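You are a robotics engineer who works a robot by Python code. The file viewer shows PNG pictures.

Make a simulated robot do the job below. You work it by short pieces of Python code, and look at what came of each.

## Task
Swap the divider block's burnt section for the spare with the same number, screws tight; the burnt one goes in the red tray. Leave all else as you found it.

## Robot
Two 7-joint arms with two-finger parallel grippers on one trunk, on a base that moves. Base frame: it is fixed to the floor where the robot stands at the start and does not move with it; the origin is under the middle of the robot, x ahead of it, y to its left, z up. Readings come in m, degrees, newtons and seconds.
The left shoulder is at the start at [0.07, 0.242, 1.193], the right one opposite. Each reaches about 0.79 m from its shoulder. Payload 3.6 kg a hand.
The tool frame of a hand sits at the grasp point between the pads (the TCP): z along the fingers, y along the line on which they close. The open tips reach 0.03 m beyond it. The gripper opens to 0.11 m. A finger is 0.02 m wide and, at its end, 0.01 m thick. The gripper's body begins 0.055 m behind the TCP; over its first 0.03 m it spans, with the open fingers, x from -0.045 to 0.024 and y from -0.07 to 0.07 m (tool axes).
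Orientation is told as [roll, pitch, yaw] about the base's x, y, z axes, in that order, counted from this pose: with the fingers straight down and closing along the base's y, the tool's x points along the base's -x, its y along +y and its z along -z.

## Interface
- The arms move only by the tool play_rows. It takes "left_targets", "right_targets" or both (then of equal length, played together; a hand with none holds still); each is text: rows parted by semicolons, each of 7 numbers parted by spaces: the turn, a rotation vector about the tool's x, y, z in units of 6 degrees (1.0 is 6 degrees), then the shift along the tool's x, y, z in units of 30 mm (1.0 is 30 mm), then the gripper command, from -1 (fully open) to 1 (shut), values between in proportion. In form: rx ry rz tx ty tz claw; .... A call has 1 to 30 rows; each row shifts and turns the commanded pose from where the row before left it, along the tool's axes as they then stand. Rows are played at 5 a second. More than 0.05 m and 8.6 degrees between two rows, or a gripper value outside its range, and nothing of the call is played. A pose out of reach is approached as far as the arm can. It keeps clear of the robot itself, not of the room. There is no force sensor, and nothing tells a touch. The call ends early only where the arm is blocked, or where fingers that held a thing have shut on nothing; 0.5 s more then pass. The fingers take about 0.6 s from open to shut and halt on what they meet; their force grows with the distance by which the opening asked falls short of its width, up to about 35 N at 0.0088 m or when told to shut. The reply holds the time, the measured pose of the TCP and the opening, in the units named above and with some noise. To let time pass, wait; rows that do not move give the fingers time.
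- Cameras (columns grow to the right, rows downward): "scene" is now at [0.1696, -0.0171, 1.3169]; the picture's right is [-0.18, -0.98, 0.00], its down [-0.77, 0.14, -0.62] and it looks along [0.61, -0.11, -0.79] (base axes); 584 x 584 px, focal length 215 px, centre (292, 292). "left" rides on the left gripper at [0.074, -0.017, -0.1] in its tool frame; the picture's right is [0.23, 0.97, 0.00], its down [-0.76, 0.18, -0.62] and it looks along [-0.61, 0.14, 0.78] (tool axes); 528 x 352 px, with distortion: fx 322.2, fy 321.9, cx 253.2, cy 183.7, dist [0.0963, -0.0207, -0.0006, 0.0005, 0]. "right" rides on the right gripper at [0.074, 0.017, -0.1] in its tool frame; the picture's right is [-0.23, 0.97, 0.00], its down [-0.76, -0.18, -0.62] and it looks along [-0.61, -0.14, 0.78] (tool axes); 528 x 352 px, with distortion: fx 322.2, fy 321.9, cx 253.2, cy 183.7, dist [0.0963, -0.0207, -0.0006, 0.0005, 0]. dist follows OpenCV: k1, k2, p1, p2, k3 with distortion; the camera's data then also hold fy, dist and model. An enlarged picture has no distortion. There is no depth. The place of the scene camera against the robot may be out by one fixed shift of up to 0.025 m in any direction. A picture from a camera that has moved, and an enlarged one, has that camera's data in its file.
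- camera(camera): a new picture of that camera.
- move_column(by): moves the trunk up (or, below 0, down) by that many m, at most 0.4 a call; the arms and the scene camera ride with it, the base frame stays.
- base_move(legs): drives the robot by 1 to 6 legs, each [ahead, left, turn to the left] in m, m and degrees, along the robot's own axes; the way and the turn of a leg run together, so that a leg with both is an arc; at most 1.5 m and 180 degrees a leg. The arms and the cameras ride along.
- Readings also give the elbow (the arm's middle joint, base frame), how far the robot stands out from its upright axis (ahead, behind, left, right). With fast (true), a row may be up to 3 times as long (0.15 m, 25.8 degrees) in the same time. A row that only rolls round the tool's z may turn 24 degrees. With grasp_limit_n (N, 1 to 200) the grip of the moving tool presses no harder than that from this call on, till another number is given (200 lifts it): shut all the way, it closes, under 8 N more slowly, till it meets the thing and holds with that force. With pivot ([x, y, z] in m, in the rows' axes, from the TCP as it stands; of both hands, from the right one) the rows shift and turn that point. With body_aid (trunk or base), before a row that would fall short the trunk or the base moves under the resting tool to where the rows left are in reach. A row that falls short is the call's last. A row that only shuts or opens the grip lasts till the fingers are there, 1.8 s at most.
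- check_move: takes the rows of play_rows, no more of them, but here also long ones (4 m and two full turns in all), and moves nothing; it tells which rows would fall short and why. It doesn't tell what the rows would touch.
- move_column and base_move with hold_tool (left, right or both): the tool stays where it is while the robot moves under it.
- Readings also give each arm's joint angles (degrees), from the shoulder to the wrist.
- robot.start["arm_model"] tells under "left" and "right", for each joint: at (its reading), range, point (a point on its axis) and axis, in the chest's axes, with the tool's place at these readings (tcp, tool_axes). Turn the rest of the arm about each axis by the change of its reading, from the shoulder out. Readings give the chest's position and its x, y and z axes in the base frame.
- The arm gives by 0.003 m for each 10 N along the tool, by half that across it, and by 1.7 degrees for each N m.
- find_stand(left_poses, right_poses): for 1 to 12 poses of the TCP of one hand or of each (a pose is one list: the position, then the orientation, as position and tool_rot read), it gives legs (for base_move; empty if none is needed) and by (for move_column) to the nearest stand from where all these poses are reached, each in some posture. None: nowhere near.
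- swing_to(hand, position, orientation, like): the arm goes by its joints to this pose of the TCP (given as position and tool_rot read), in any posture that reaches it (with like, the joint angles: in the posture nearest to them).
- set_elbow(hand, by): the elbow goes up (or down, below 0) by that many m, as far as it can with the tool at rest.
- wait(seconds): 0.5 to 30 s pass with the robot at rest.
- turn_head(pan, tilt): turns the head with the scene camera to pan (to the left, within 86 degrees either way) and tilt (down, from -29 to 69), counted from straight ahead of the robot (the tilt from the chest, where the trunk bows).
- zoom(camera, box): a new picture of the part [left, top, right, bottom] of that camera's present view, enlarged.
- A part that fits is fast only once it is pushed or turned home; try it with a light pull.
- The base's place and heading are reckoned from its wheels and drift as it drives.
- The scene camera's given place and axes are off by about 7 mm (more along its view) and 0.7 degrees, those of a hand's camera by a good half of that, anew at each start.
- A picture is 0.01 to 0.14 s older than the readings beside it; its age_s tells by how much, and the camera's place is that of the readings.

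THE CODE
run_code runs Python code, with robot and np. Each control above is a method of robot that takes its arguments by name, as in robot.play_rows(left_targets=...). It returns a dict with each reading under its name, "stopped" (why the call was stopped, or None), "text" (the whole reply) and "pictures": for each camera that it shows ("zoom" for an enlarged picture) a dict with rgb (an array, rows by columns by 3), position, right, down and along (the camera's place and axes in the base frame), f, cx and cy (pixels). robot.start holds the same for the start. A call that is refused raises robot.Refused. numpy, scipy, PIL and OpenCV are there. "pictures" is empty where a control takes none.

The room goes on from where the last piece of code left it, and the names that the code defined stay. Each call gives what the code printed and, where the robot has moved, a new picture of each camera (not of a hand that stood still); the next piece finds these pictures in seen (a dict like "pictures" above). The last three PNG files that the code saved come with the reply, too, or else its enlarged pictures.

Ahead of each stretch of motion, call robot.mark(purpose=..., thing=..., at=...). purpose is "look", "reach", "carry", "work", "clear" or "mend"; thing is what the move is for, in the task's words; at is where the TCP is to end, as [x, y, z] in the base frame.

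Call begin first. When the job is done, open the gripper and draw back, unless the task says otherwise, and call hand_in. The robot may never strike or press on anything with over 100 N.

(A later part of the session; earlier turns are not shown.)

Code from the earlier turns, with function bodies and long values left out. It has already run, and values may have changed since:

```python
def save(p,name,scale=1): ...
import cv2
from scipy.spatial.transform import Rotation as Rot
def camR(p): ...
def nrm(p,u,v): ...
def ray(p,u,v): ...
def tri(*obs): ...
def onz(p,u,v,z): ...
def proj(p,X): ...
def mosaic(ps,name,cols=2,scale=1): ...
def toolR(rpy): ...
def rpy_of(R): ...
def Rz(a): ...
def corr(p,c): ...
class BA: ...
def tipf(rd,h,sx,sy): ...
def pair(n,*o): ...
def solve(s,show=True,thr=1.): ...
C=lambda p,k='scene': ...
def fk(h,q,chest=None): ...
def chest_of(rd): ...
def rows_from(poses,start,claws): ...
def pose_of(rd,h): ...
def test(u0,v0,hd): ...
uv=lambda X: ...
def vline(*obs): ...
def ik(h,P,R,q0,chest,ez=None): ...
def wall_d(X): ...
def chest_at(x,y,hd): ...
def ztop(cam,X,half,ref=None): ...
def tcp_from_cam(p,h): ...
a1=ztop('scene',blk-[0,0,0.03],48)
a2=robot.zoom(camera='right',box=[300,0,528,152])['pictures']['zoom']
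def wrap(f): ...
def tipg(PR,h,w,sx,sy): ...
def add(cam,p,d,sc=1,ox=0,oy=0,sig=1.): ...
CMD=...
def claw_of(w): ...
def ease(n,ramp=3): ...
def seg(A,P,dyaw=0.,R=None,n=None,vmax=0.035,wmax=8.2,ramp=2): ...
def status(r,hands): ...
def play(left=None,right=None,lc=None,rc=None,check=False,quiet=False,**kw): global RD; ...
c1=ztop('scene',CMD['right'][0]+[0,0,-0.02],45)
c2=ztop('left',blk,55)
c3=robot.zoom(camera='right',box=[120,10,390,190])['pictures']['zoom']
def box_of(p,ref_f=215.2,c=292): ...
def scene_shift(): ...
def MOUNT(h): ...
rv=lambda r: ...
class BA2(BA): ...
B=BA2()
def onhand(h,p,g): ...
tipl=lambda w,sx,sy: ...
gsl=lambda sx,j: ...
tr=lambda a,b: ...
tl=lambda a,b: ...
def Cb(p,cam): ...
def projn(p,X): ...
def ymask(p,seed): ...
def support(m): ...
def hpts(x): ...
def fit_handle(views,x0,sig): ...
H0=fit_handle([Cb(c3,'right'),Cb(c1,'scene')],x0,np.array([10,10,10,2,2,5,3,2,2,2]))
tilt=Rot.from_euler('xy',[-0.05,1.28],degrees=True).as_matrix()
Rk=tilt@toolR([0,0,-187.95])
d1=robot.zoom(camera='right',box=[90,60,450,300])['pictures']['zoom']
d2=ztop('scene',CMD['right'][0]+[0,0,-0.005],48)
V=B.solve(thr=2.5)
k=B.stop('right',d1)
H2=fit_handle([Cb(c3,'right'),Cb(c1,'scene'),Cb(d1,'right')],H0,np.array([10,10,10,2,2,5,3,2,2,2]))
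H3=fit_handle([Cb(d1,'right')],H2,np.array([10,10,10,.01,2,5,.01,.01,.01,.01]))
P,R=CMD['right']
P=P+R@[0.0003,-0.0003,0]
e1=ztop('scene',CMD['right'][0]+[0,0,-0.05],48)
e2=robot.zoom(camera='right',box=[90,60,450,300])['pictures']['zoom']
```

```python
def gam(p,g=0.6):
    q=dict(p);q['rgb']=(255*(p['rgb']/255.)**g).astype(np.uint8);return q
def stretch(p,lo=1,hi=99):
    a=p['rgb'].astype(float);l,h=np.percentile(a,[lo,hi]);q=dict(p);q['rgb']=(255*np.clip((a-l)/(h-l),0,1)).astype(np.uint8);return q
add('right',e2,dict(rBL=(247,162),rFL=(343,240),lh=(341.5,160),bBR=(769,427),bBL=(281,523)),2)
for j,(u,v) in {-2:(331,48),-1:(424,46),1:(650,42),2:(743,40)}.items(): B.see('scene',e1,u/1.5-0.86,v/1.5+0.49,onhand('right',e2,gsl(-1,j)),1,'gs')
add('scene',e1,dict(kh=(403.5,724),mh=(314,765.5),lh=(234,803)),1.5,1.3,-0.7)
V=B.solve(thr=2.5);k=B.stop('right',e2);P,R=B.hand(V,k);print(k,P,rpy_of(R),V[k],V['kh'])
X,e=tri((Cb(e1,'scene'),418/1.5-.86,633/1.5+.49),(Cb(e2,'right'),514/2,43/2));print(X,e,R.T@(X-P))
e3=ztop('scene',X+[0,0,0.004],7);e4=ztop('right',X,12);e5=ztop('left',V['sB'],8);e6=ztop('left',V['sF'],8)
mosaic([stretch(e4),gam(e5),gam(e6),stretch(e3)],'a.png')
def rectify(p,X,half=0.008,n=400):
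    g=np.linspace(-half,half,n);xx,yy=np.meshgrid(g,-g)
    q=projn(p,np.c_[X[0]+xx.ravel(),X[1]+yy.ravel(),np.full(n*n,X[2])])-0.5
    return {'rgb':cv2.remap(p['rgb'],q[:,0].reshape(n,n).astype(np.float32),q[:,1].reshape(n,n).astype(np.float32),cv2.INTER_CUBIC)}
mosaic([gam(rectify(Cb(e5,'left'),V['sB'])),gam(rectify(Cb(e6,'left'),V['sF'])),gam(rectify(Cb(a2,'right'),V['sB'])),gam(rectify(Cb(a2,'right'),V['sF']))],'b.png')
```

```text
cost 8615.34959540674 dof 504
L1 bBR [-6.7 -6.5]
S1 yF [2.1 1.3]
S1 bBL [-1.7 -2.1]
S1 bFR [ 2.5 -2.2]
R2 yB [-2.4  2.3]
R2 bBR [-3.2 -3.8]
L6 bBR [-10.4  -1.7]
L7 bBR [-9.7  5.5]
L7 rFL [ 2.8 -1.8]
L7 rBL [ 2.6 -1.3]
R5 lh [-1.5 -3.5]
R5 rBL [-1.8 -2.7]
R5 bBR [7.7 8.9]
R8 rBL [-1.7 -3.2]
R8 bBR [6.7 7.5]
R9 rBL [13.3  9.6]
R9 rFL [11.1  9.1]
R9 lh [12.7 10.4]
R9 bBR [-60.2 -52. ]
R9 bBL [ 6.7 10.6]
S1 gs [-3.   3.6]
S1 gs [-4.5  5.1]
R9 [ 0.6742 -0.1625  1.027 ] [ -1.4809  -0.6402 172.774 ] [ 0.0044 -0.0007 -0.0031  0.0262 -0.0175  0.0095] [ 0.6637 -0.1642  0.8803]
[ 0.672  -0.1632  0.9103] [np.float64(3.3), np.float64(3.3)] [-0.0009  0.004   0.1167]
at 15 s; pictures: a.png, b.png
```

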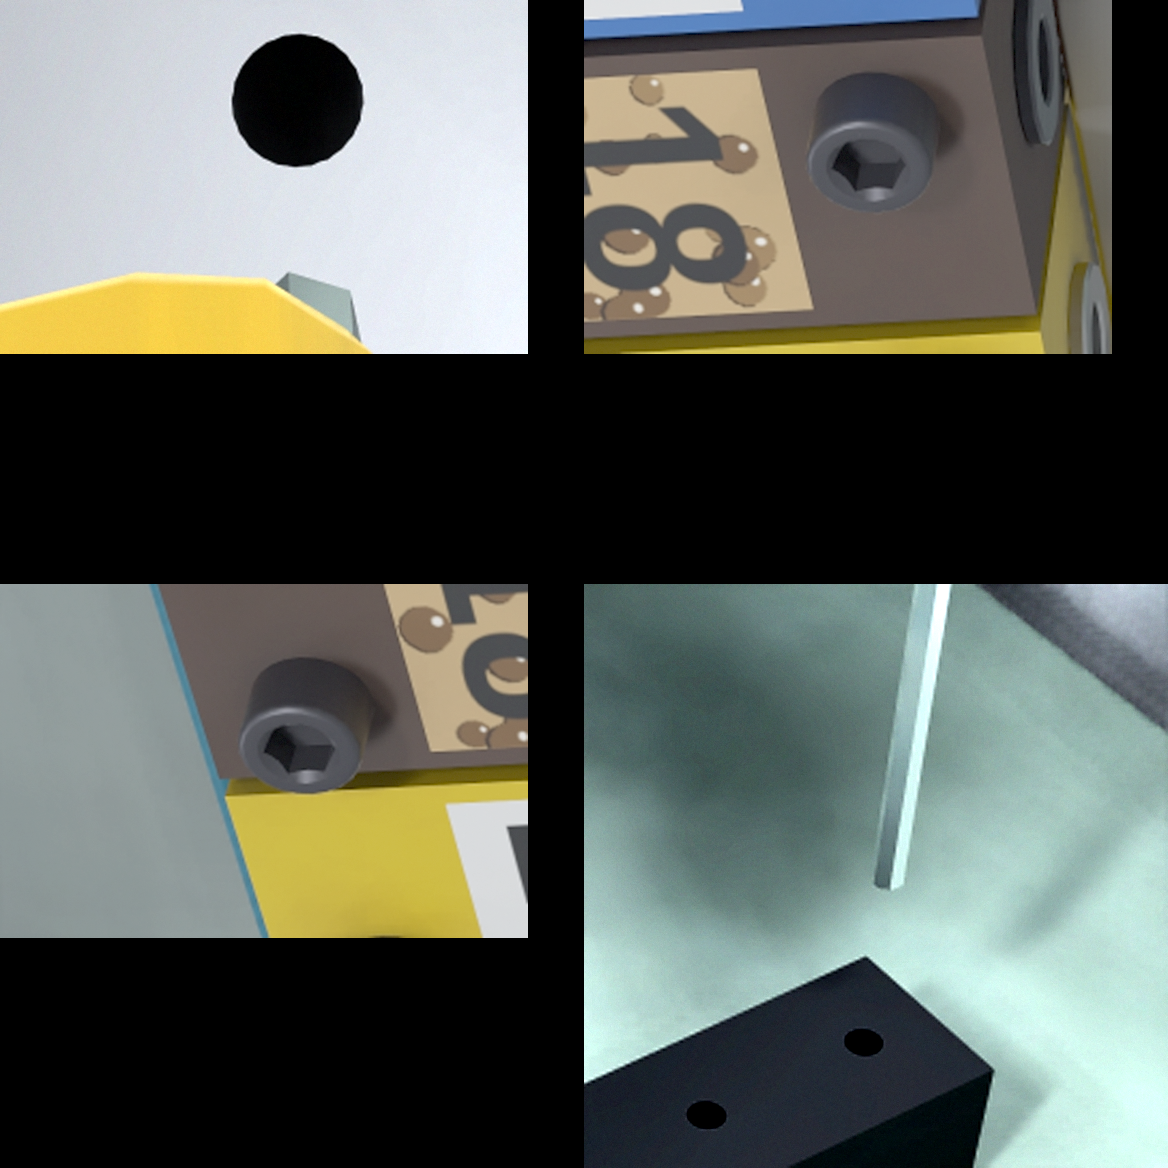

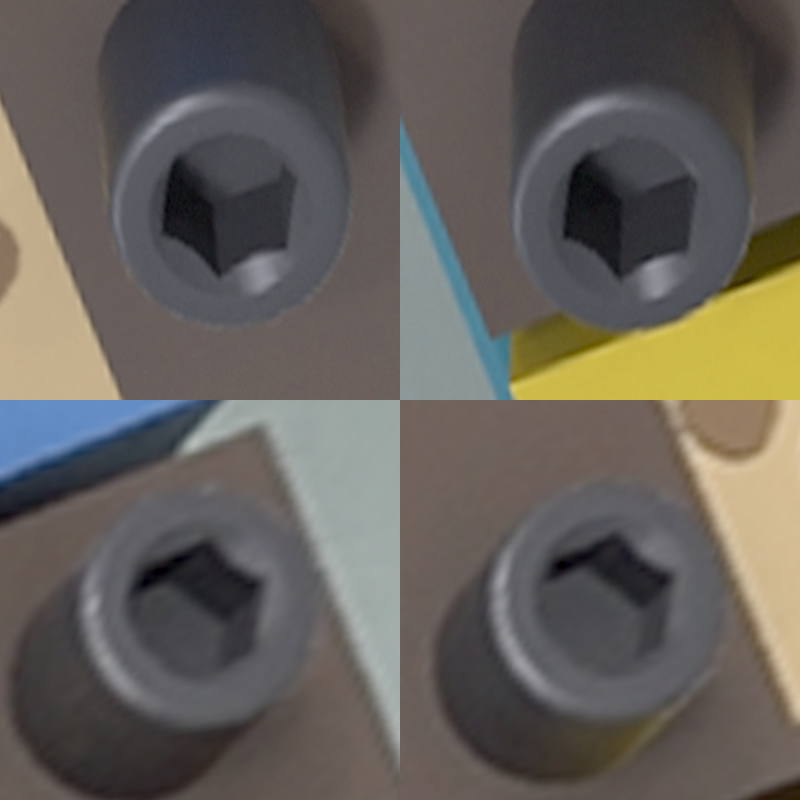

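```python
B.obs=[o for o in B.obs if not (o[0]=='R9' and o[5]=='bBR')]
add('right',e2,dict(bFR=(769,427)),2)
add('right',e4,dict(kh=(298,100)),1,0,0,3)
add('left',e5,dict(sB=(870,168)),1,584,0,2);add('left',e6,dict(sF=(301,751)),1,0,584,2)
V=B.solve(thr=2.5);P,R=B.hand(V,'R9');print(P,rpy_of(R),V['R9'],V['kh'],V['sB'],V['sF'])
CAL={k:V[k].copy() for k in ('scene','left','right')}
X,e=tri((Cb(e1,'scene'),418/1.5-.86,633/1.5+.49),(Cb(e2,'right'),514/2,43/2));print(X,e,R.T@(X-P))
def intool(p,cam,u,v,z,PR):
    o,d=ray(Cb(p,cam),u,v);P,R=PR;o=R.T@(o-P);d=R.T@d;return o+d*(z-o[2])/d[2]
zt=(R.T@(X-P))[2]
for z in (zt-.002,zt,zt+.002):
    a=intool(e4,'right',289,272,z,(P,R));b=intool(e4,'right',349,290,z,(P,R));print(a*1000,b*1000,np.linalg.norm(a-b)*1000,np.degrees(np.arctan2(*(b-a)[1::-1])))
print('rack hole dia',np.linalg.norm(onz(Cb(e4,'right'),232,100,V['kh'][2])-onz(Cb(e4,'right'),364,100,V['kh'][2])))
def hexov(im,ang,rad=2.95,half=8.):
    a=im['rgb'].copy();n=a.shape[0]
    for i in range(6):
        t=np.radians(ang+60*i);cv2.circle(a,(int(n/2+rad*np.cos(t)*n/2/half),int(n/2-rad*np.sin(t)*n/2/half)),2,(255,0,0),-1)
    cv2.circle(a,(n//2,n//2),2,(255,255,0),-1);return {'rgb':a}
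mosaic([hexov(gam(rectify(Cb(p,c),V[n])),22.4) for p,c,n in [(e5,'left','sB'),(e6,'left','sF'),(a2,'right','sB'),(a2,'right','sF')]],'b.png')
```

```text
cost 194.26309731210762 dof 510
R2 yB [-1.9  1.8]
L6 sF [2.6 1.4]
L7 sF [2.2 1.8]
L7 sB [2.2 1.9]
L7 sB [-4.6 -3.1]
L7 sF [-6.1 -2.1]
[ 0.6701 -0.1624  1.0298] [  0.0682  -1.4316 172.2442] [ 0.0003 -0.0006 -0.0003  0.0012 -0.0002  0.0007] [ 0.6655 -0.1637  0.8807] [ 0.5045 -0.0871  0.9281] [ 0.4736 -0.1148  0.9281]
[ 0.6674 -0.1638  0.9151] [np.float64(0.1), np.float64(0.1)] [0.0003 0.0016 0.1147]
[  3.294    1.2756 112.693 ] [  1.884    3.7081 112.693 ] 2.8115692796429173 120.09828047837414
[  2.6072   1.1727 114.693 ] [  1.184   3.628 114.693] 2.8379881268145075 120.09828047837408
[  1.9205   1.0698 116.693 ] [  0.484   3.548 116.693] 2.8644069739861053 120.09828047837428
rack hole dia 0.00674072649355093
at 15 s; pictures: b.png
```

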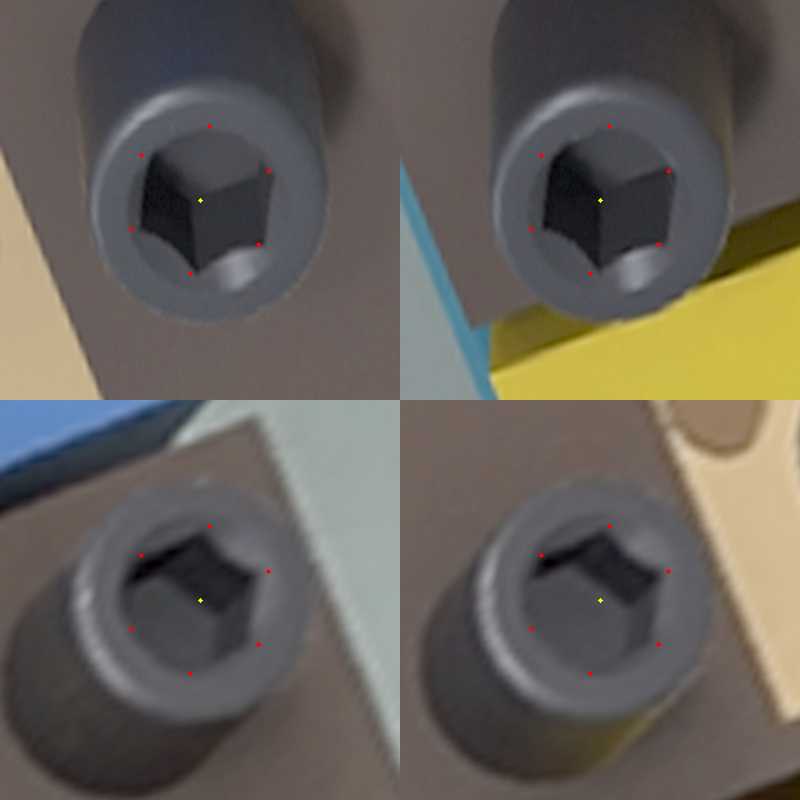

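```python
def gray(p): return cv2.cvtColor(p['rgb'],cv2.COLOR_RGB2GRAY).astype(np.float32)
def ecc(a,b):
    wm=np.eye(2,3,dtype=np.float32);cv2.findTransformECC(gray(a),gray(b),wm,cv2.MOTION_TRANSLATION,(3,200,1e-7),None,5);return wm[:,2]
Xl=np.mean([V['lu%d'%i] for i in range(4)],0)
ims=[]
for cam,halfs in (('left',(100,55,40,30,20,14)),('scene',(100,60,48,30,20))):
    ref=None
    for hf in halfs:
        p=ztop(cam,Xl,hf);im=rectify(Cb(p,cam),Xl,0.015,150)
        if ref is None: ref=im
        ims.append(im);print(cam,hf,p['f'],p['cx'],p['cy'],p['rgb'].shape,p.get('fy'),ecc(ref,im)*0.2)
mosaic(ims,'a.png',cols=6,scale=1.3)
mosaic([hexov(gam(rectify(Cb(p,c),V[n])),22.4) for p,c,n in [(c2,'left','sB'),(c2,'left','sF'),(a1,'scene','sB'),(a1,'scene','sF')]],'b.png')
```

```text
left 100 577.1 376.3 164.2 (354, 528, 3) None [ 0. -0.]
left 55 1039.5 474.7 153.6 (354, 528, 3) None [0.0008 0.0457]
left 40 1428.3 553.6 144.7 (354, 528, 3) None [-0.0219  0.036 ]
left 30 1901.2 651.2 134.0 (354, 528, 3) None [-0.0284  0.0401]
left 20 2853.8 846.7 112.4 (354, 528, 3) None [-0.026  0.002]
left 14 4085.2 1099.2 84.6 (354, 528, 3) None [-0.0555  0.0268]
scene 100 628.5 227.8 254.0 (584, 584, 3) None [0. 0.]
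scene 60 1047.5 184.9 228.7 (584, 584, 3) None [0.0148 0.0438]
scene 48 1309.4 158.2 212.9 (584, 584, 3) None [0.0238 0.0159]
scene 30 2095.0 77.9 165.5 (584, 584, 3) None [0.0417 0.0285]
scene 20 3142.6 -29.2 102.2 (584, 584, 3) None [0.0321 0.0288]
at 15 s; pictures: a.png, b.png
```

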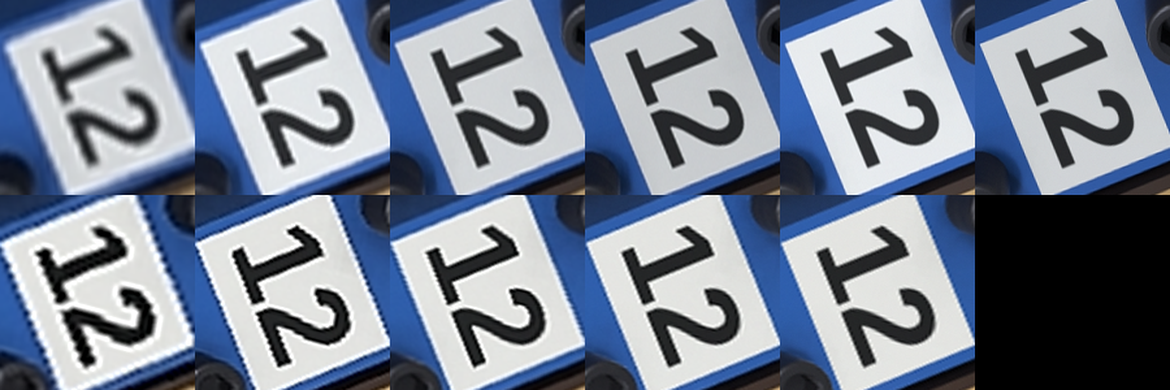

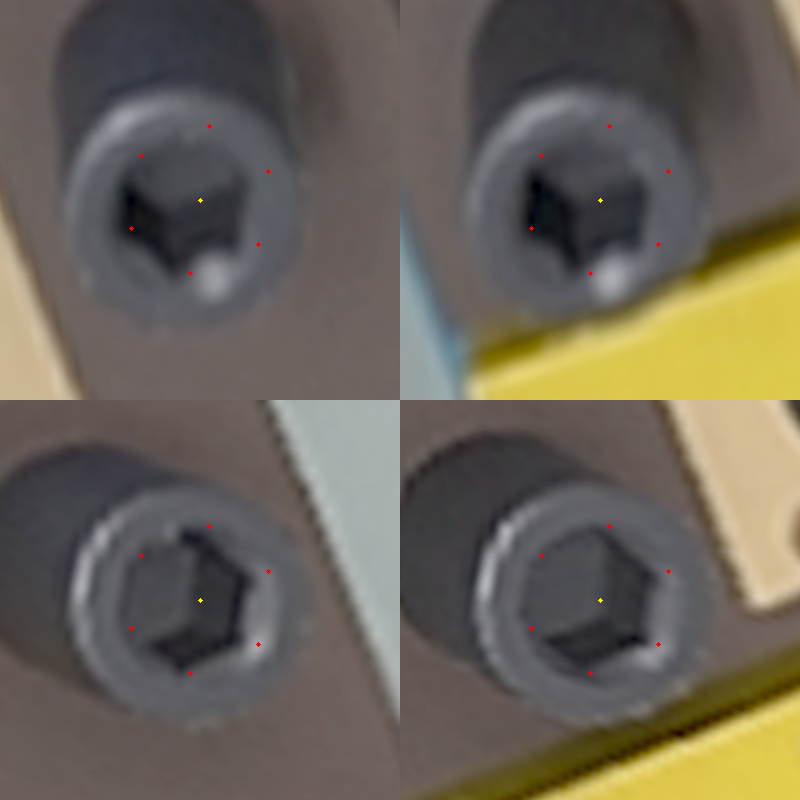

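```python
B.obs=[o for o in B.obs if not (o[0]=='L7' and o[1]['f']>5000)]
V=B.solve(thr=2.5);CAL={k:V[k].copy() for k in ('scene','left','right')}
Xl=np.mean([V['lu%d'%i] for i in range(4)],0);Xy=np.mean([V['ly%d'%i] for i in range(4)],0)
REF={'blue':(Xl,rectify(Cb(a1,'scene'),Xl,0.011,110)),'yellow':(Xy,rectify(Cb(a1,'scene'),Xy,0.011,110))}
class View:
    """a camera's present view, registered on a label"""
    def __init__(s,cam,lab='blue',show=True):
        s.cam=cam;s.ref=robot.camera(camera=cam)['pictures'][cam];s.d=np.zeros(3)
        if lab:
            X,im=REF[lab];p=s.zoom(X,0.03)
            for i in range(2):
                q=dict(p);q['position']=p['position']+s.d
                sh=ecc(im,rectify(q,X,0.011,110))*0.022/109;s.d=s.d+[-sh[0],sh[1],0]
            if show: print(cam,'reg',(s.d*1000).round(2))
    def zoom(s,X,size):
        q=C(s.ref,s.cam);dist=(np.array(X)-q['position'])@q['along']
        p=C(ztop(s.cam,X,max(9,size*q['f']/dist),s.ref),s.cam);p['position']=p['position']+s.d;return p
def vplane(p,X,hw=0.012,z0=-0.012,z1=0.024,ppm=20,g=0.65):
    d=np.array(X)-p['position'];n=np.array([d[1],-d[0],0]);n/=np.linalg.norm(n)
    w=int(2*hw*1000*ppm);h=int((z1-z0)*1000*ppm)
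    a,z=np.meshgrid((np.arange(w)+.5)/ppm/1000-hw,z1-(np.arange(h)+.5)/ppm/1000)
    q=projn(p,np.array(X)+a.ravel()[:,None]*n+z.ravel()[:,None]*[0,0,1])-0.5
    im=cv2.remap(gam(p,g)['rgb'],q[:,0].reshape(h,w).astype(np.float32),q[:,1].reshape(h,w).astype(np.float32),cv2.INTER_CUBIC)
    raw=im.copy()
    for zz in range(int(np.ceil(z0*1000)),int(z1*1000)):
        y=int((z1*1000-zz)*ppm);L=8 if zz%5==0 else 2;cv2.line(im,(w//2-L,y),(w//2+L,y),(255,0,0) if zz else (0,255,0),1)
    return {'rgb':im,'raw':raw,'n':n}
vs,vl=View('scene'),View('left')
ims=[]
for n in ('sB','sF'):
    print(n,V[n])
    for v in (vs,vl): ims.append(hexov(gam(rectify(v.zoom(V[n],0.015),V[n])),22.4))
    ims.append(hexov(gam(rectify(Cb(a2,'right'),V[n])),22.4))
mosaic(ims,'a.png',3)
```

```text
cost 146.00490841426526 dof 506
R2 yB [-2.  2.]
scene reg [-0.52  0.01  0.  ]
left reg [-0.57 -0.57  0.  ]
sB [ 0.504  -0.087   0.9282]
sF [ 0.473  -0.1148  0.9282]
at 15 s; pictures: a.png
```

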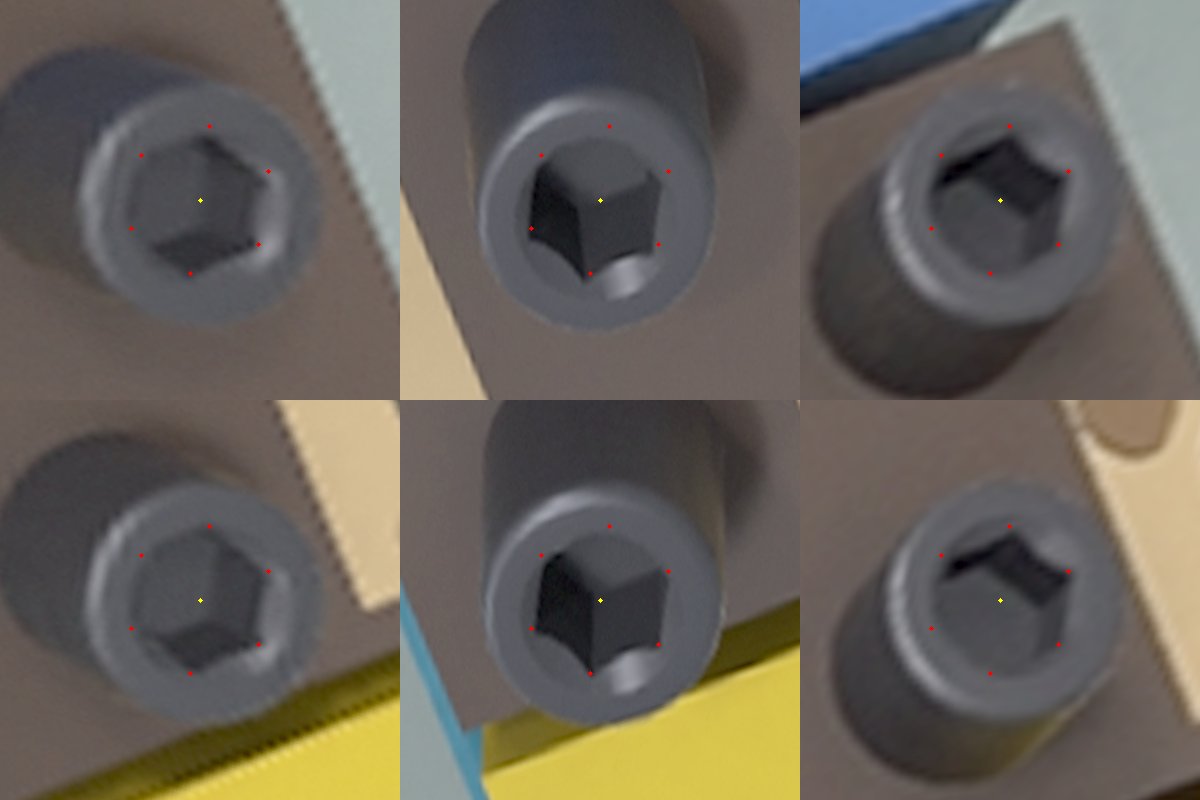

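```python
SB=V['sB']+[0,-0.00015,0];SF=V['sF']+[0.00016,-0.00007,0]
TIP=np.array([-0.00025,0.0012,0.1147])
def keypose(X,yaw):
    R=toolR([0,0,yaw]);return np.array(X)-R@TIP,R
def arc(A,Bp,dyaw,n,zfun=None,ramp=2):
    ps=seg(A,Bp[0],dyaw,Bp[1],n=n,ramp=ramp)
    if zfun is not None: ps=[(np.r_[P[:2],z],R) for (P,R),z in zip(ps,zfun)]
    return ps
T=keypose(SB+[0,0,0.007],-277.6);z0=CMD['right'][0][2];zt_=T[0][2]
zs=np.interp(np.arange(1,15),[0,2,4,6,10,12,14],[z0,z0+0.014,z0+0.03,zt_+0.016,zt_+0.016,zt_+0.009,zt_])
ps=arc(CMD['right'],T,-89.6,14,zs);play(right=ps,check=True)
robot.mark(purpose='carry',thing='hex key',at=list(T[0]))
r=play(right=ps)
def look(X,name='a.png',lab='blue',**kw):
    global vs,vl,VP,ZP
    vs,vl=View('scene',lab),View('left',lab)
    ZP=[v.zoom(X+[0,0,0.006],0.02) for v in (vs,vl)]
    VP=[vplane(p,X,**kw) for p in ZP];mosaic(VP,name)
look(SB)
```

```text
14 every row is in reach
right cmd [ 0.5051 -0.0875  1.0499] [ 0.   0.  82.4] | read-cmd [-1.1  0.6  1.6] [-0.1  0.2  0.3] | cam-cmd [-1.4  1.2  2.1] [0.02 0.1  0.22]
   w 0.0171 q [91.4, 32.1, -72.9, 106.5, -139.9, 132.1, 122.2] elbow [0.397, -0.3455, 1.1737] wall 0.110 chest [0.0993, 0.038, 1.1963] t 18.3
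scene reg [-0.32  0.09  0.  ]
left reg [-0.44 -0.33  0.  ]
at 18 s; pictures: scene, right, a.png
```

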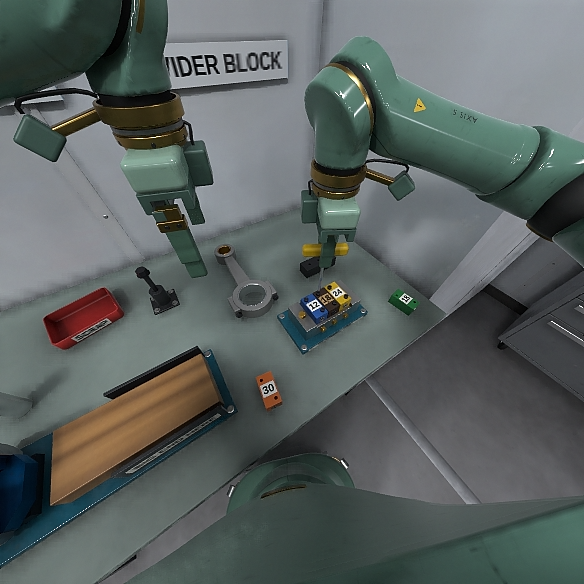

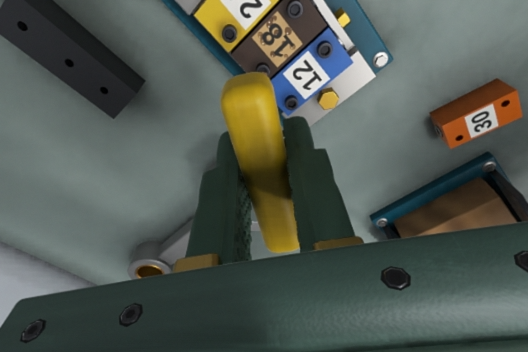

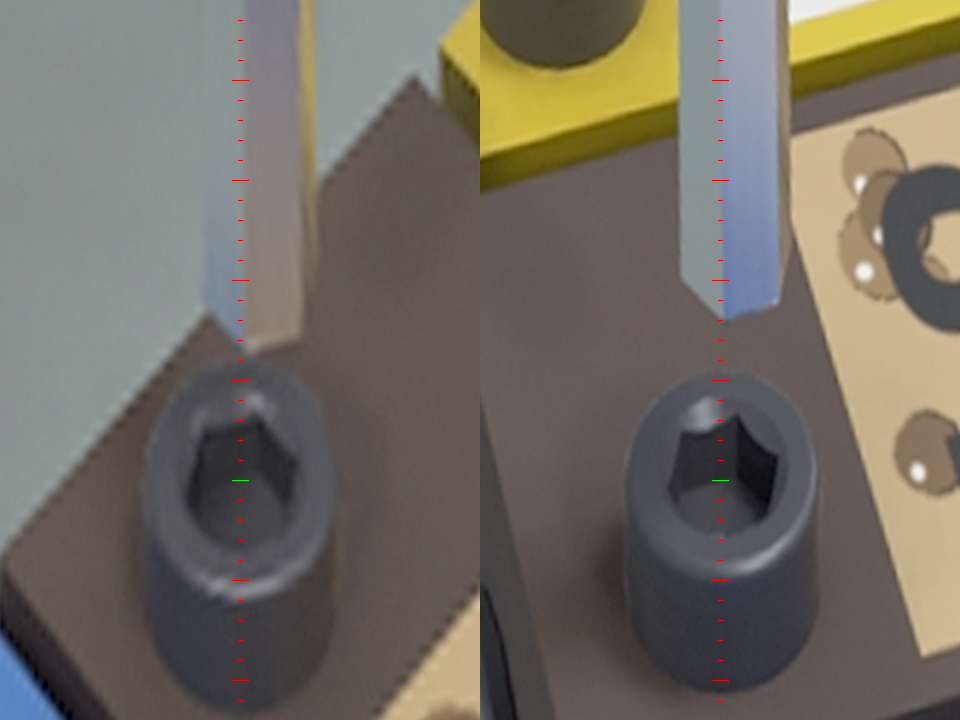

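```python
def tipoff(sl,sr,sy,ll,lr,ly,s0=240,l0=720):
    """from the columns of the key's sides and the row of its end's middle in the two views"""
    a=np.array([(sl+sr)/2-s0,(ll+lr)/2-l0])/20;N=np.array([v['n'][:2] for v in VP]);xy=np.linalg.solve(N,a)
    hs=[]
    for p,y,v in zip(ZP,(sy,ly),VP):
        d=LX-p['position'];hs.append((480-y)/20+(xy@d[:2])*d[2]/(d[:2]@d[:2]))
    print('tip off',xy.round(2),'h',np.round(hs,2));return np.r_[xy,np.mean(hs)]/1000
LX=SB;o1=tipoff(204,316,287,680,790,263,240.5,722.5)
f1=robot.zoom(camera='right',box=[180,0,400,146])['pictures']['zoom'];f2=robot.zoom(camera='right',box=[0,0,180,120])['pictures']['zoom']
mosaic([f1,f2],'a.png',1,1.5)
mosaic([vplane(v.zoom(SB+[0,0,0.05],0.045),SB,0.012,-0.005,0.1,10) for v in (vs,vl)],'b.png')
f3=ztop('right',SB+o1,12);save(stretch(f3),'c.png');print(f3['cx'],f3['cy'],f3['f'],e4['cx'],e4['cy'],e4['f'])
```

```text
tip off [-0.54 -0.83] h [ 9.89 10.02]
149.4 1783.3 4769.5 149.7 1916.2 4780.5
at 18 s; pictures: a.png, b.png, c.png
```

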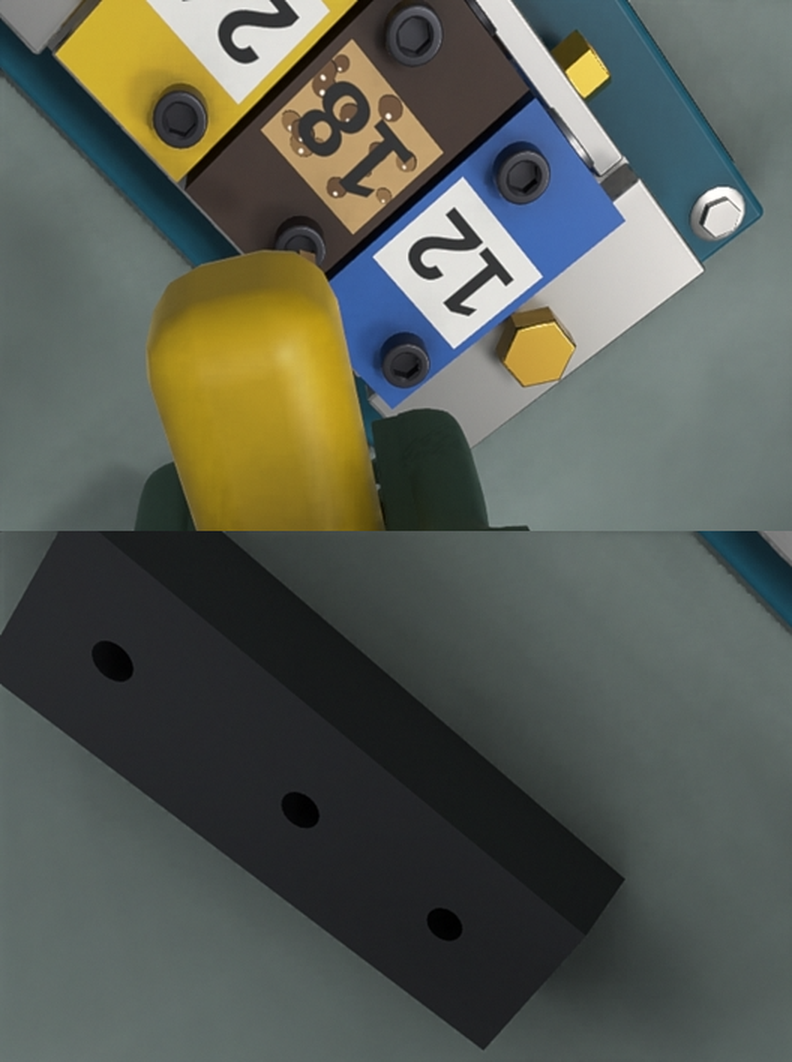

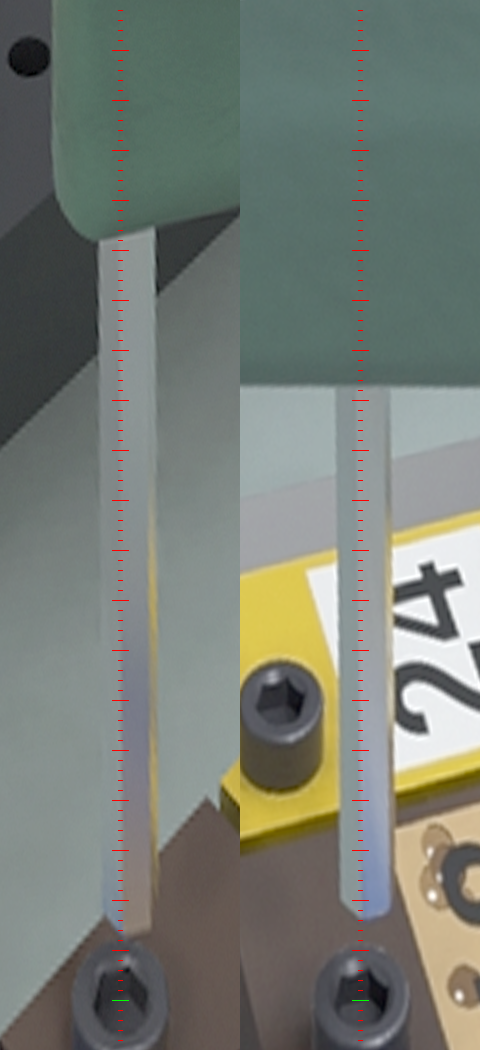

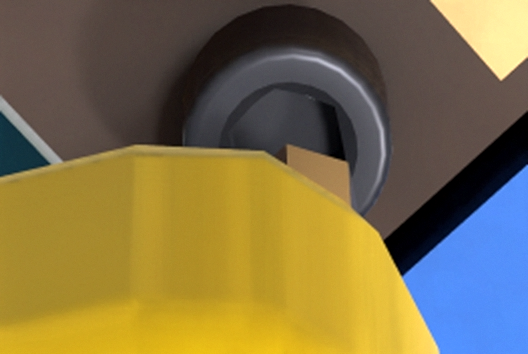

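```python
add('right',f1,dict(sF=(414,37),yB=(180,121),uF=(522,177),uB=(406,367),lu0=(454,349),lu1=(373,256),lu2=(462,177),lu3=(542,273),ly0=(238,104),bFL=(721,215)),1.5)
add('right',f2,dict(kh=(112.5,661),mh=(300,810),lh=(445,924),rFL=(586,934),rFLb=(625,879),rBL=(483,1050)),1.5,0,531)
B.var('ktip',TIP,0.01)
kv=lambda a:(lambda V:V['ktip']+0.00287*np.array([np.cos(np.radians(a)),np.sin(np.radians(a)),0]))
B.see('right',f3,288,144,onhand('right',f1,kv(0)),2,'k');B.see('right',f3,348,162,onhand('right',f1,kv(60)),2,'k')
B.see('scene',e1,418/1.5-.86,633/1.5+.49,onhand('right',e2,lambda V:V['ktip']),1,'k')
ft=onhand('right',f1,lambda V:V['ktip'])
B.extra.append(lambda V:(ft(V)-V['sB']-o1-[0,-0.00015,0])/0.00015)
V2=B.solve(thr=2.);k=B.stop('right',f1);P,R=B.hand(V2,k);print(P,rpy_of(R),V2[k],V2['ktip'],B.sd['ktip'],V2['sB'],V['sB'],(P-CMD['right'][0])*1000)
```

```text
cost 162.59400861942282 dof 544
S1 ly1 [-2.1 -0.8]
R2 yB [-2.2  2.3]
[ 0.5044 -0.0878  1.0522] [ 0.0592 -0.0167 82.6087] [ 0.0007 -0.0015  0.0002  0.0001 -0.0008 -0.0003] [-0.0001  0.0011  0.1141] [0.0002 0.0001 0.002 ] [ 0.5038 -0.0867  0.9282] [ 0.504  -0.087   0.9282] [-0.7305 -0.283   2.307 ]
at 18 s; pictures: none, as the robot has not moved
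```

```python
TIP=np.array([-0.00015,0.0011,0.1141])
def tipcmd(): P,R=CMD['right'];return P+R@TIP
OFF=SB+o1-tipcmd();print(OFF*1000)
robot.mark(purpose='work',thing='back screw of the burnt section',at=list(keypose(SB-[0,0,0.003],-277.6)[0]))
T=keypose(SB+[0,0,0.002]-OFF,-277.8)
r=play(right=seg(CMD['right'],T[0],0,T[1],n=3))
LX=SB;look(SB)
```

```text
[-0.6281 -0.7213  2.3549]
right cmd [ 0.5057 -0.0867  1.042 ] [ 0.   0.  82.2] | read-cmd [0.8 1.2 1. ] [-0.2  0.1 -0.2] | cam-cmd [0.6 0.4 1.4] [-0.14  0.2  -0.04]
   w 0.0171 q [90.3, 31.9, -73.1, 106.4, -140.6, 131.3, 123.2] elbow [0.3952, -0.3445, 1.1635] wall 0.112 chest [0.0994, 0.0381, 1.1963] t 19.3
scene reg [-0.46  0.04  0.  ]
left reg [-0.57 -0.51  0.  ]
at 19 s; pictures: scene, right, a.png
```

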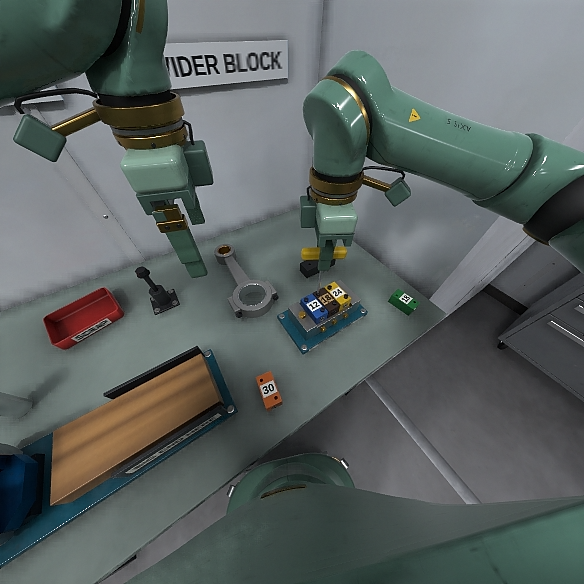

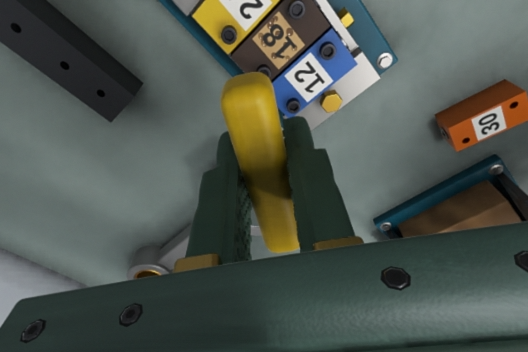

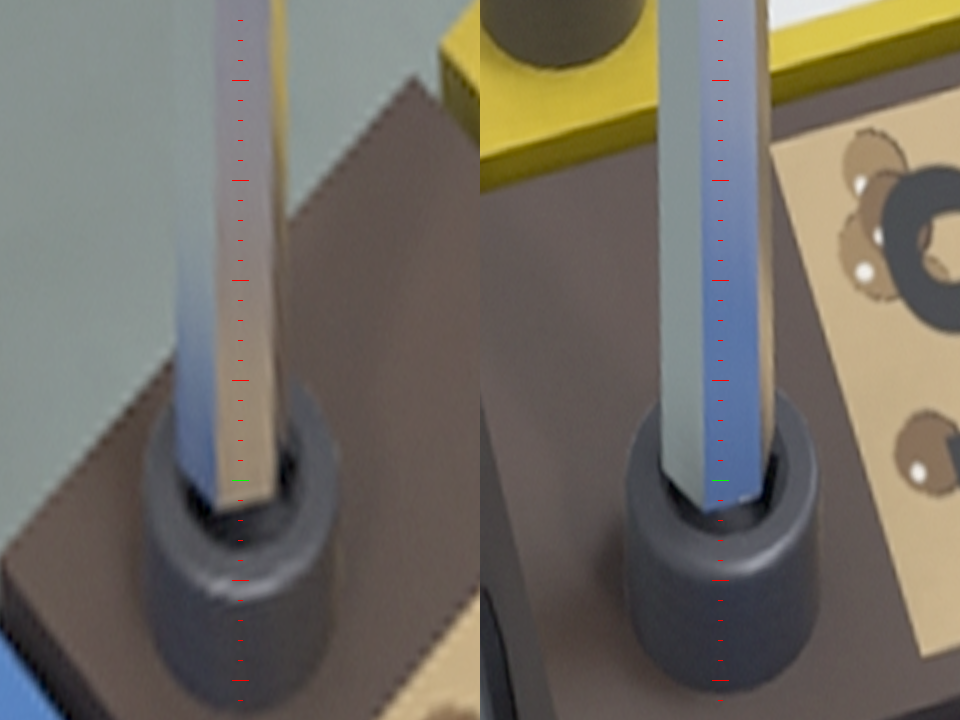

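```python
o=tipoff(176,289,452,662,775,456,240.5,722.5);OFF=SB+o-tipcmd();print(OFF*1000)
T1=keypose(SB+[0,0,0.0006]-OFF,-277.8);T2=keypose(SB+[0,0,-0.0034]-OFF,-277.8)
r=play(right=[T1]+seg(T1,T2[0],n=3))
look(SB)
```

```text
tip off [0.16 0.37] h [1.38 1.57]
[-0.4649 -0.3558  1.8313]
right cmd [ 0.5055 -0.0871  1.0371] [ 0.   0.  82.2] | read-cmd [0.4 1.  1.8] [-0.1 -0.2 -0.1] | cam-cmd [-0.6  0.8  1.7] [-0.15 -0.09 -0.06]
   w 0.0171 q [89.6, 32.1, -73.2, 106.8, -141.0, 130.8, 123.5] elbow [0.393, -0.3464, 1.162] wall 0.114 chest [0.0991, 0.038, 1.1963] t 20.3
scene reg [-0.32  0.09  0.  ]
left reg [-0.47 -0.48  0.  ]
at 20 s; pictures: scene, right, a.png
```

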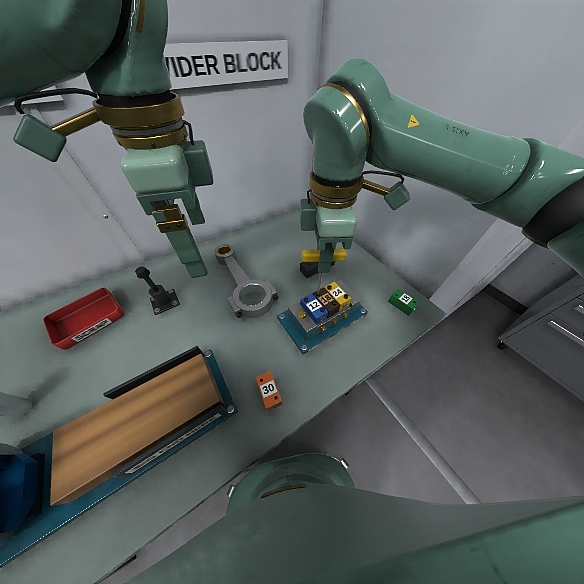

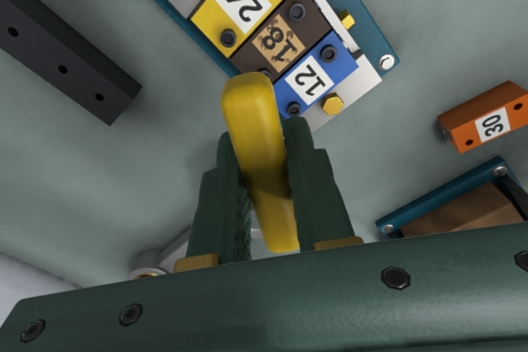

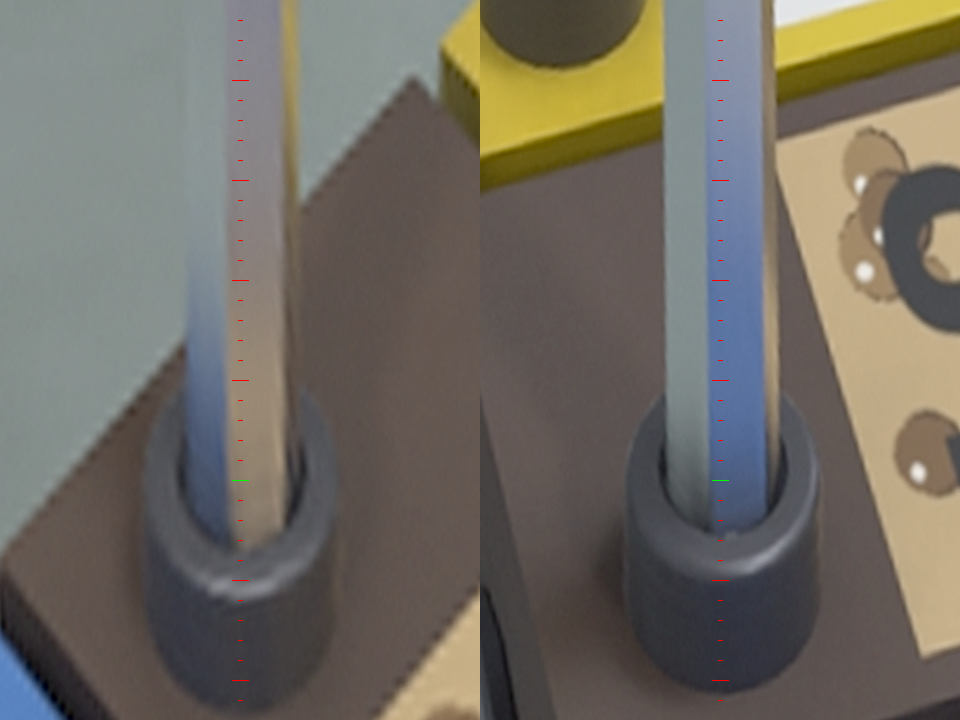

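```python
YAW=-277.8
def turn_poses(X,z0,z1,y0,y1,step=8.,ramp=1):
    n=1
    while np.diff(np.r_[0,ease(n,ramp)]).max()*abs(y1-y0)>step: n+=1
    return [keypose(X+[0,0,z0+(z1-z0)*s]-OFF,y0+(y1-y0)*s) for s in ease(n,ramp)]
r=play(right=turn_poses(SB,-0.0039,-0.0037,-277.8,-217.8,6.));YAW=-217.8
look(SB)
def keyimg(): return robot.zoom(camera='right',box=[243,60,279,84])['pictures']['zoom']
KI0=f3;ki=keyimg();print(ki['cx'],ki['cy']);mosaic([stretch(f3),stretch(ki)],'b.png')
```

```text
right cmd [ 0.5052 -0.086   1.0368] [  0.    0.  142.2] | read-cmd [-2.5 -0.5  2.6] [-0.1 -0.1  0.1] | cam-cmd [-2.4 -1.   2.4] [-0.15 -0.03  0.09]
   w 0.0171 q [97.0, 33.3, -82.4, 107.0, -129.7, 120.0, 70.5] elbow [0.3957, -0.3503, 1.1925] wall 0.110 chest [0.0993, 0.0378, 1.1963] t 23.2
scene reg [-0.58  0.1   0.  ]
left reg [-0.65 -0.5   0.  ]
149.4 1811.6
at 23 s; pictures: scene, right, a.png, b.png
```

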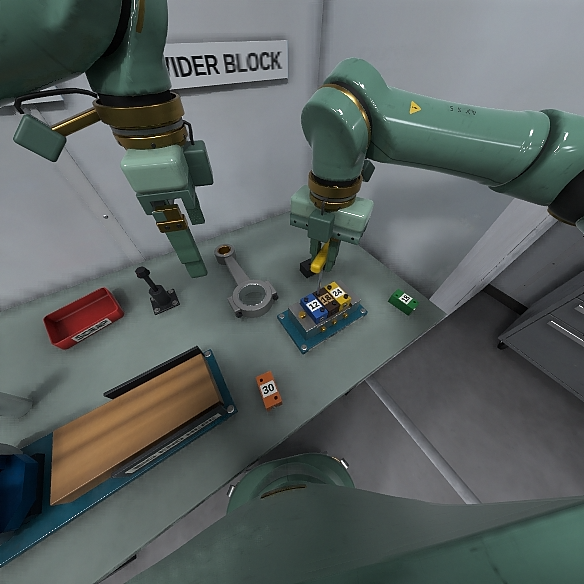

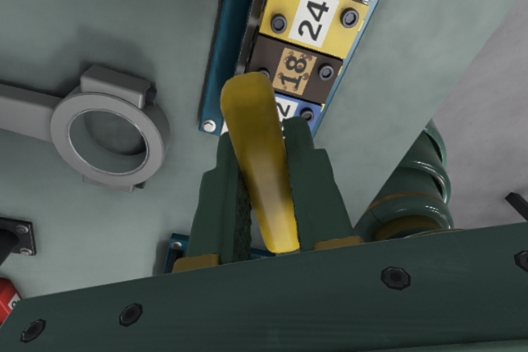

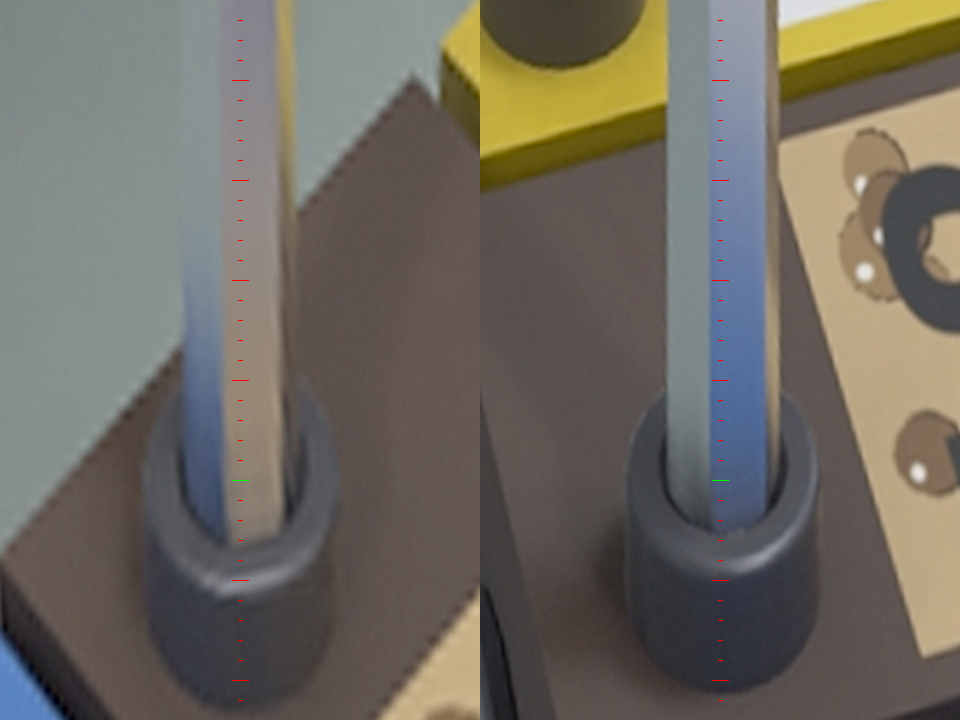

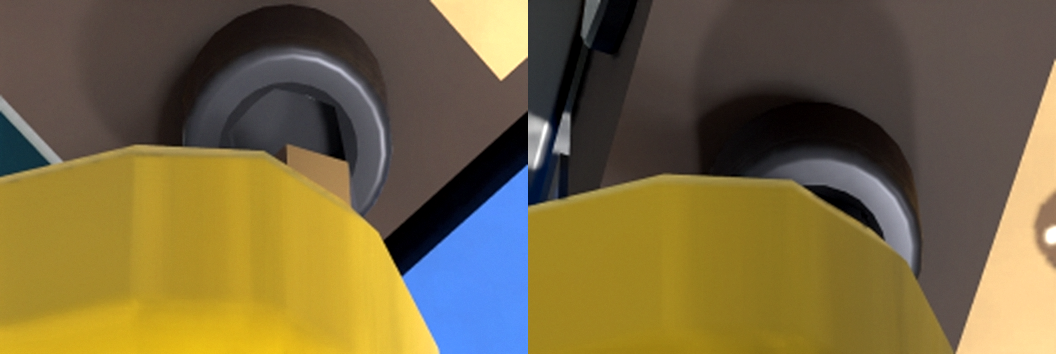

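```python
ps=turn_poses(SB,-0.0037,-0.003,-217.8,22.2,16.,2)
play(right=ps,check=True)
try:
    r=play(right=ps);FAST={}
except robot.Refused as e:
    print(e);FAST=dict(fast=True);r=play(right=ps,**FAST)
YAW=22.2
look(SB)
```

```text
18 every row is in reach
right cmd [ 0.5047 -0.0879  1.0375] [ 0.   0.  22.2] | read-cmd [-1.5  0.8  1.4] [0.2 0.2 0.3] | cam-cmd [0.5 1.  2.8] [0.17 0.24 0.36]
   w 0.0171 q [116.8, 32.4, -106.5, 106.8, -105.0, 95.4, -160.5] elbow [0.3885, -0.347, 1.2753] wall 0.118 chest [0.1003, 0.0382, 1.1948] t 27.1
scene reg [-0.49 -0.    0.  ]
left reg [-0.66 -0.6   0.  ]
at 27 s; pictures: scene, right, a.png
```

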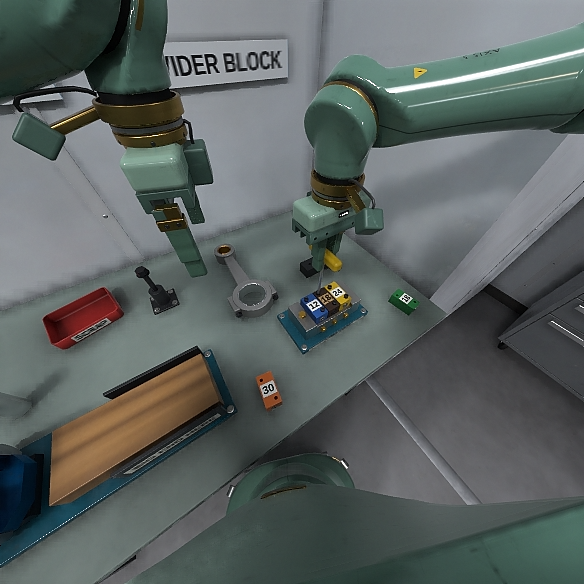

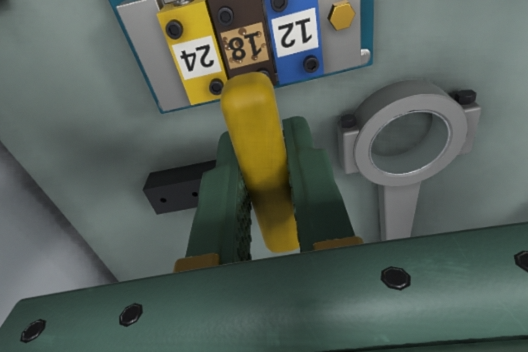

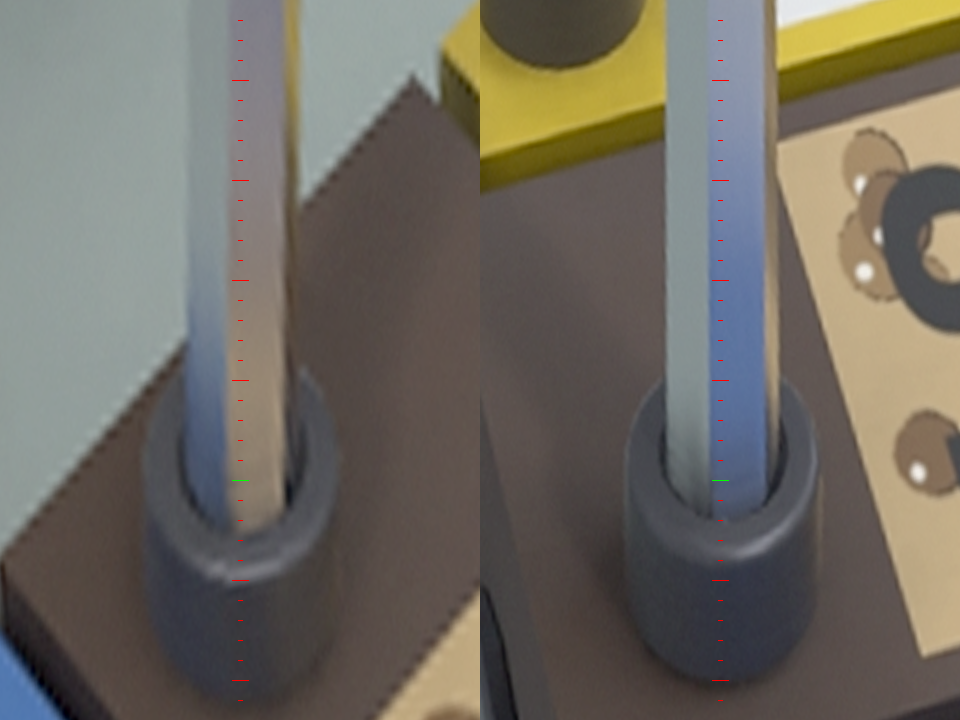

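```python
def head_h():
    a=VP[1]['raw'].astype(float).mean(2);col=cv2.GaussianBlur(a[:,245:280].mean(1)[:,None],(1,0),0,sigmaY=2)[:,0]
    ridge=col-0.5*(np.roll(col,12)+np.roll(col,-12));y=300+np.argmax(ridge[300:620]);return (567-y)/20
print(head_h())
def rewind(X,zin,zup,y0,y1,step=23.):
    up=[keypose(X+[0,0,zin+(zup-zin)*s]-OFF,y0) for s in (0.4,0.85,1.)]
    return up+turn_poses(X,zup,zup,y0,y1,step,2)
r=play(right=rewind(SB,-0.003,0.0035,22.2,-277.8));YAW=-277.8
look(SB);print(head_h())
mosaic([hexov(gam(rectify(p,SB+[0,0,0.00075])),22.4) for p in ZP],'b.png')
```

```text
0.85
right cmd [ 0.5055 -0.0871  1.044 ] [ 0.   0.  82.2] | read-cmd [-2.  -1.8  0.9] [ 0.1  0.3 -0.1] | cam-cmd [-1.9  1.4  3.4] [ 0.    0.26 -0.02]
   w 0.0171 q [91.4, 32.4, -74.2, 106.6, -138.5, 129.9, 124.1] elbow [0.3943, -0.3492, 1.1681] wall 0.111 chest [0.0997, 0.0386, 1.1958] t 31.3
scene reg [-0.37 -0.02  0.  ]
left reg [-0.52 -0.55  0.  ]
0.85
at 31 s; pictures: scene, right, a.png, b.png
```

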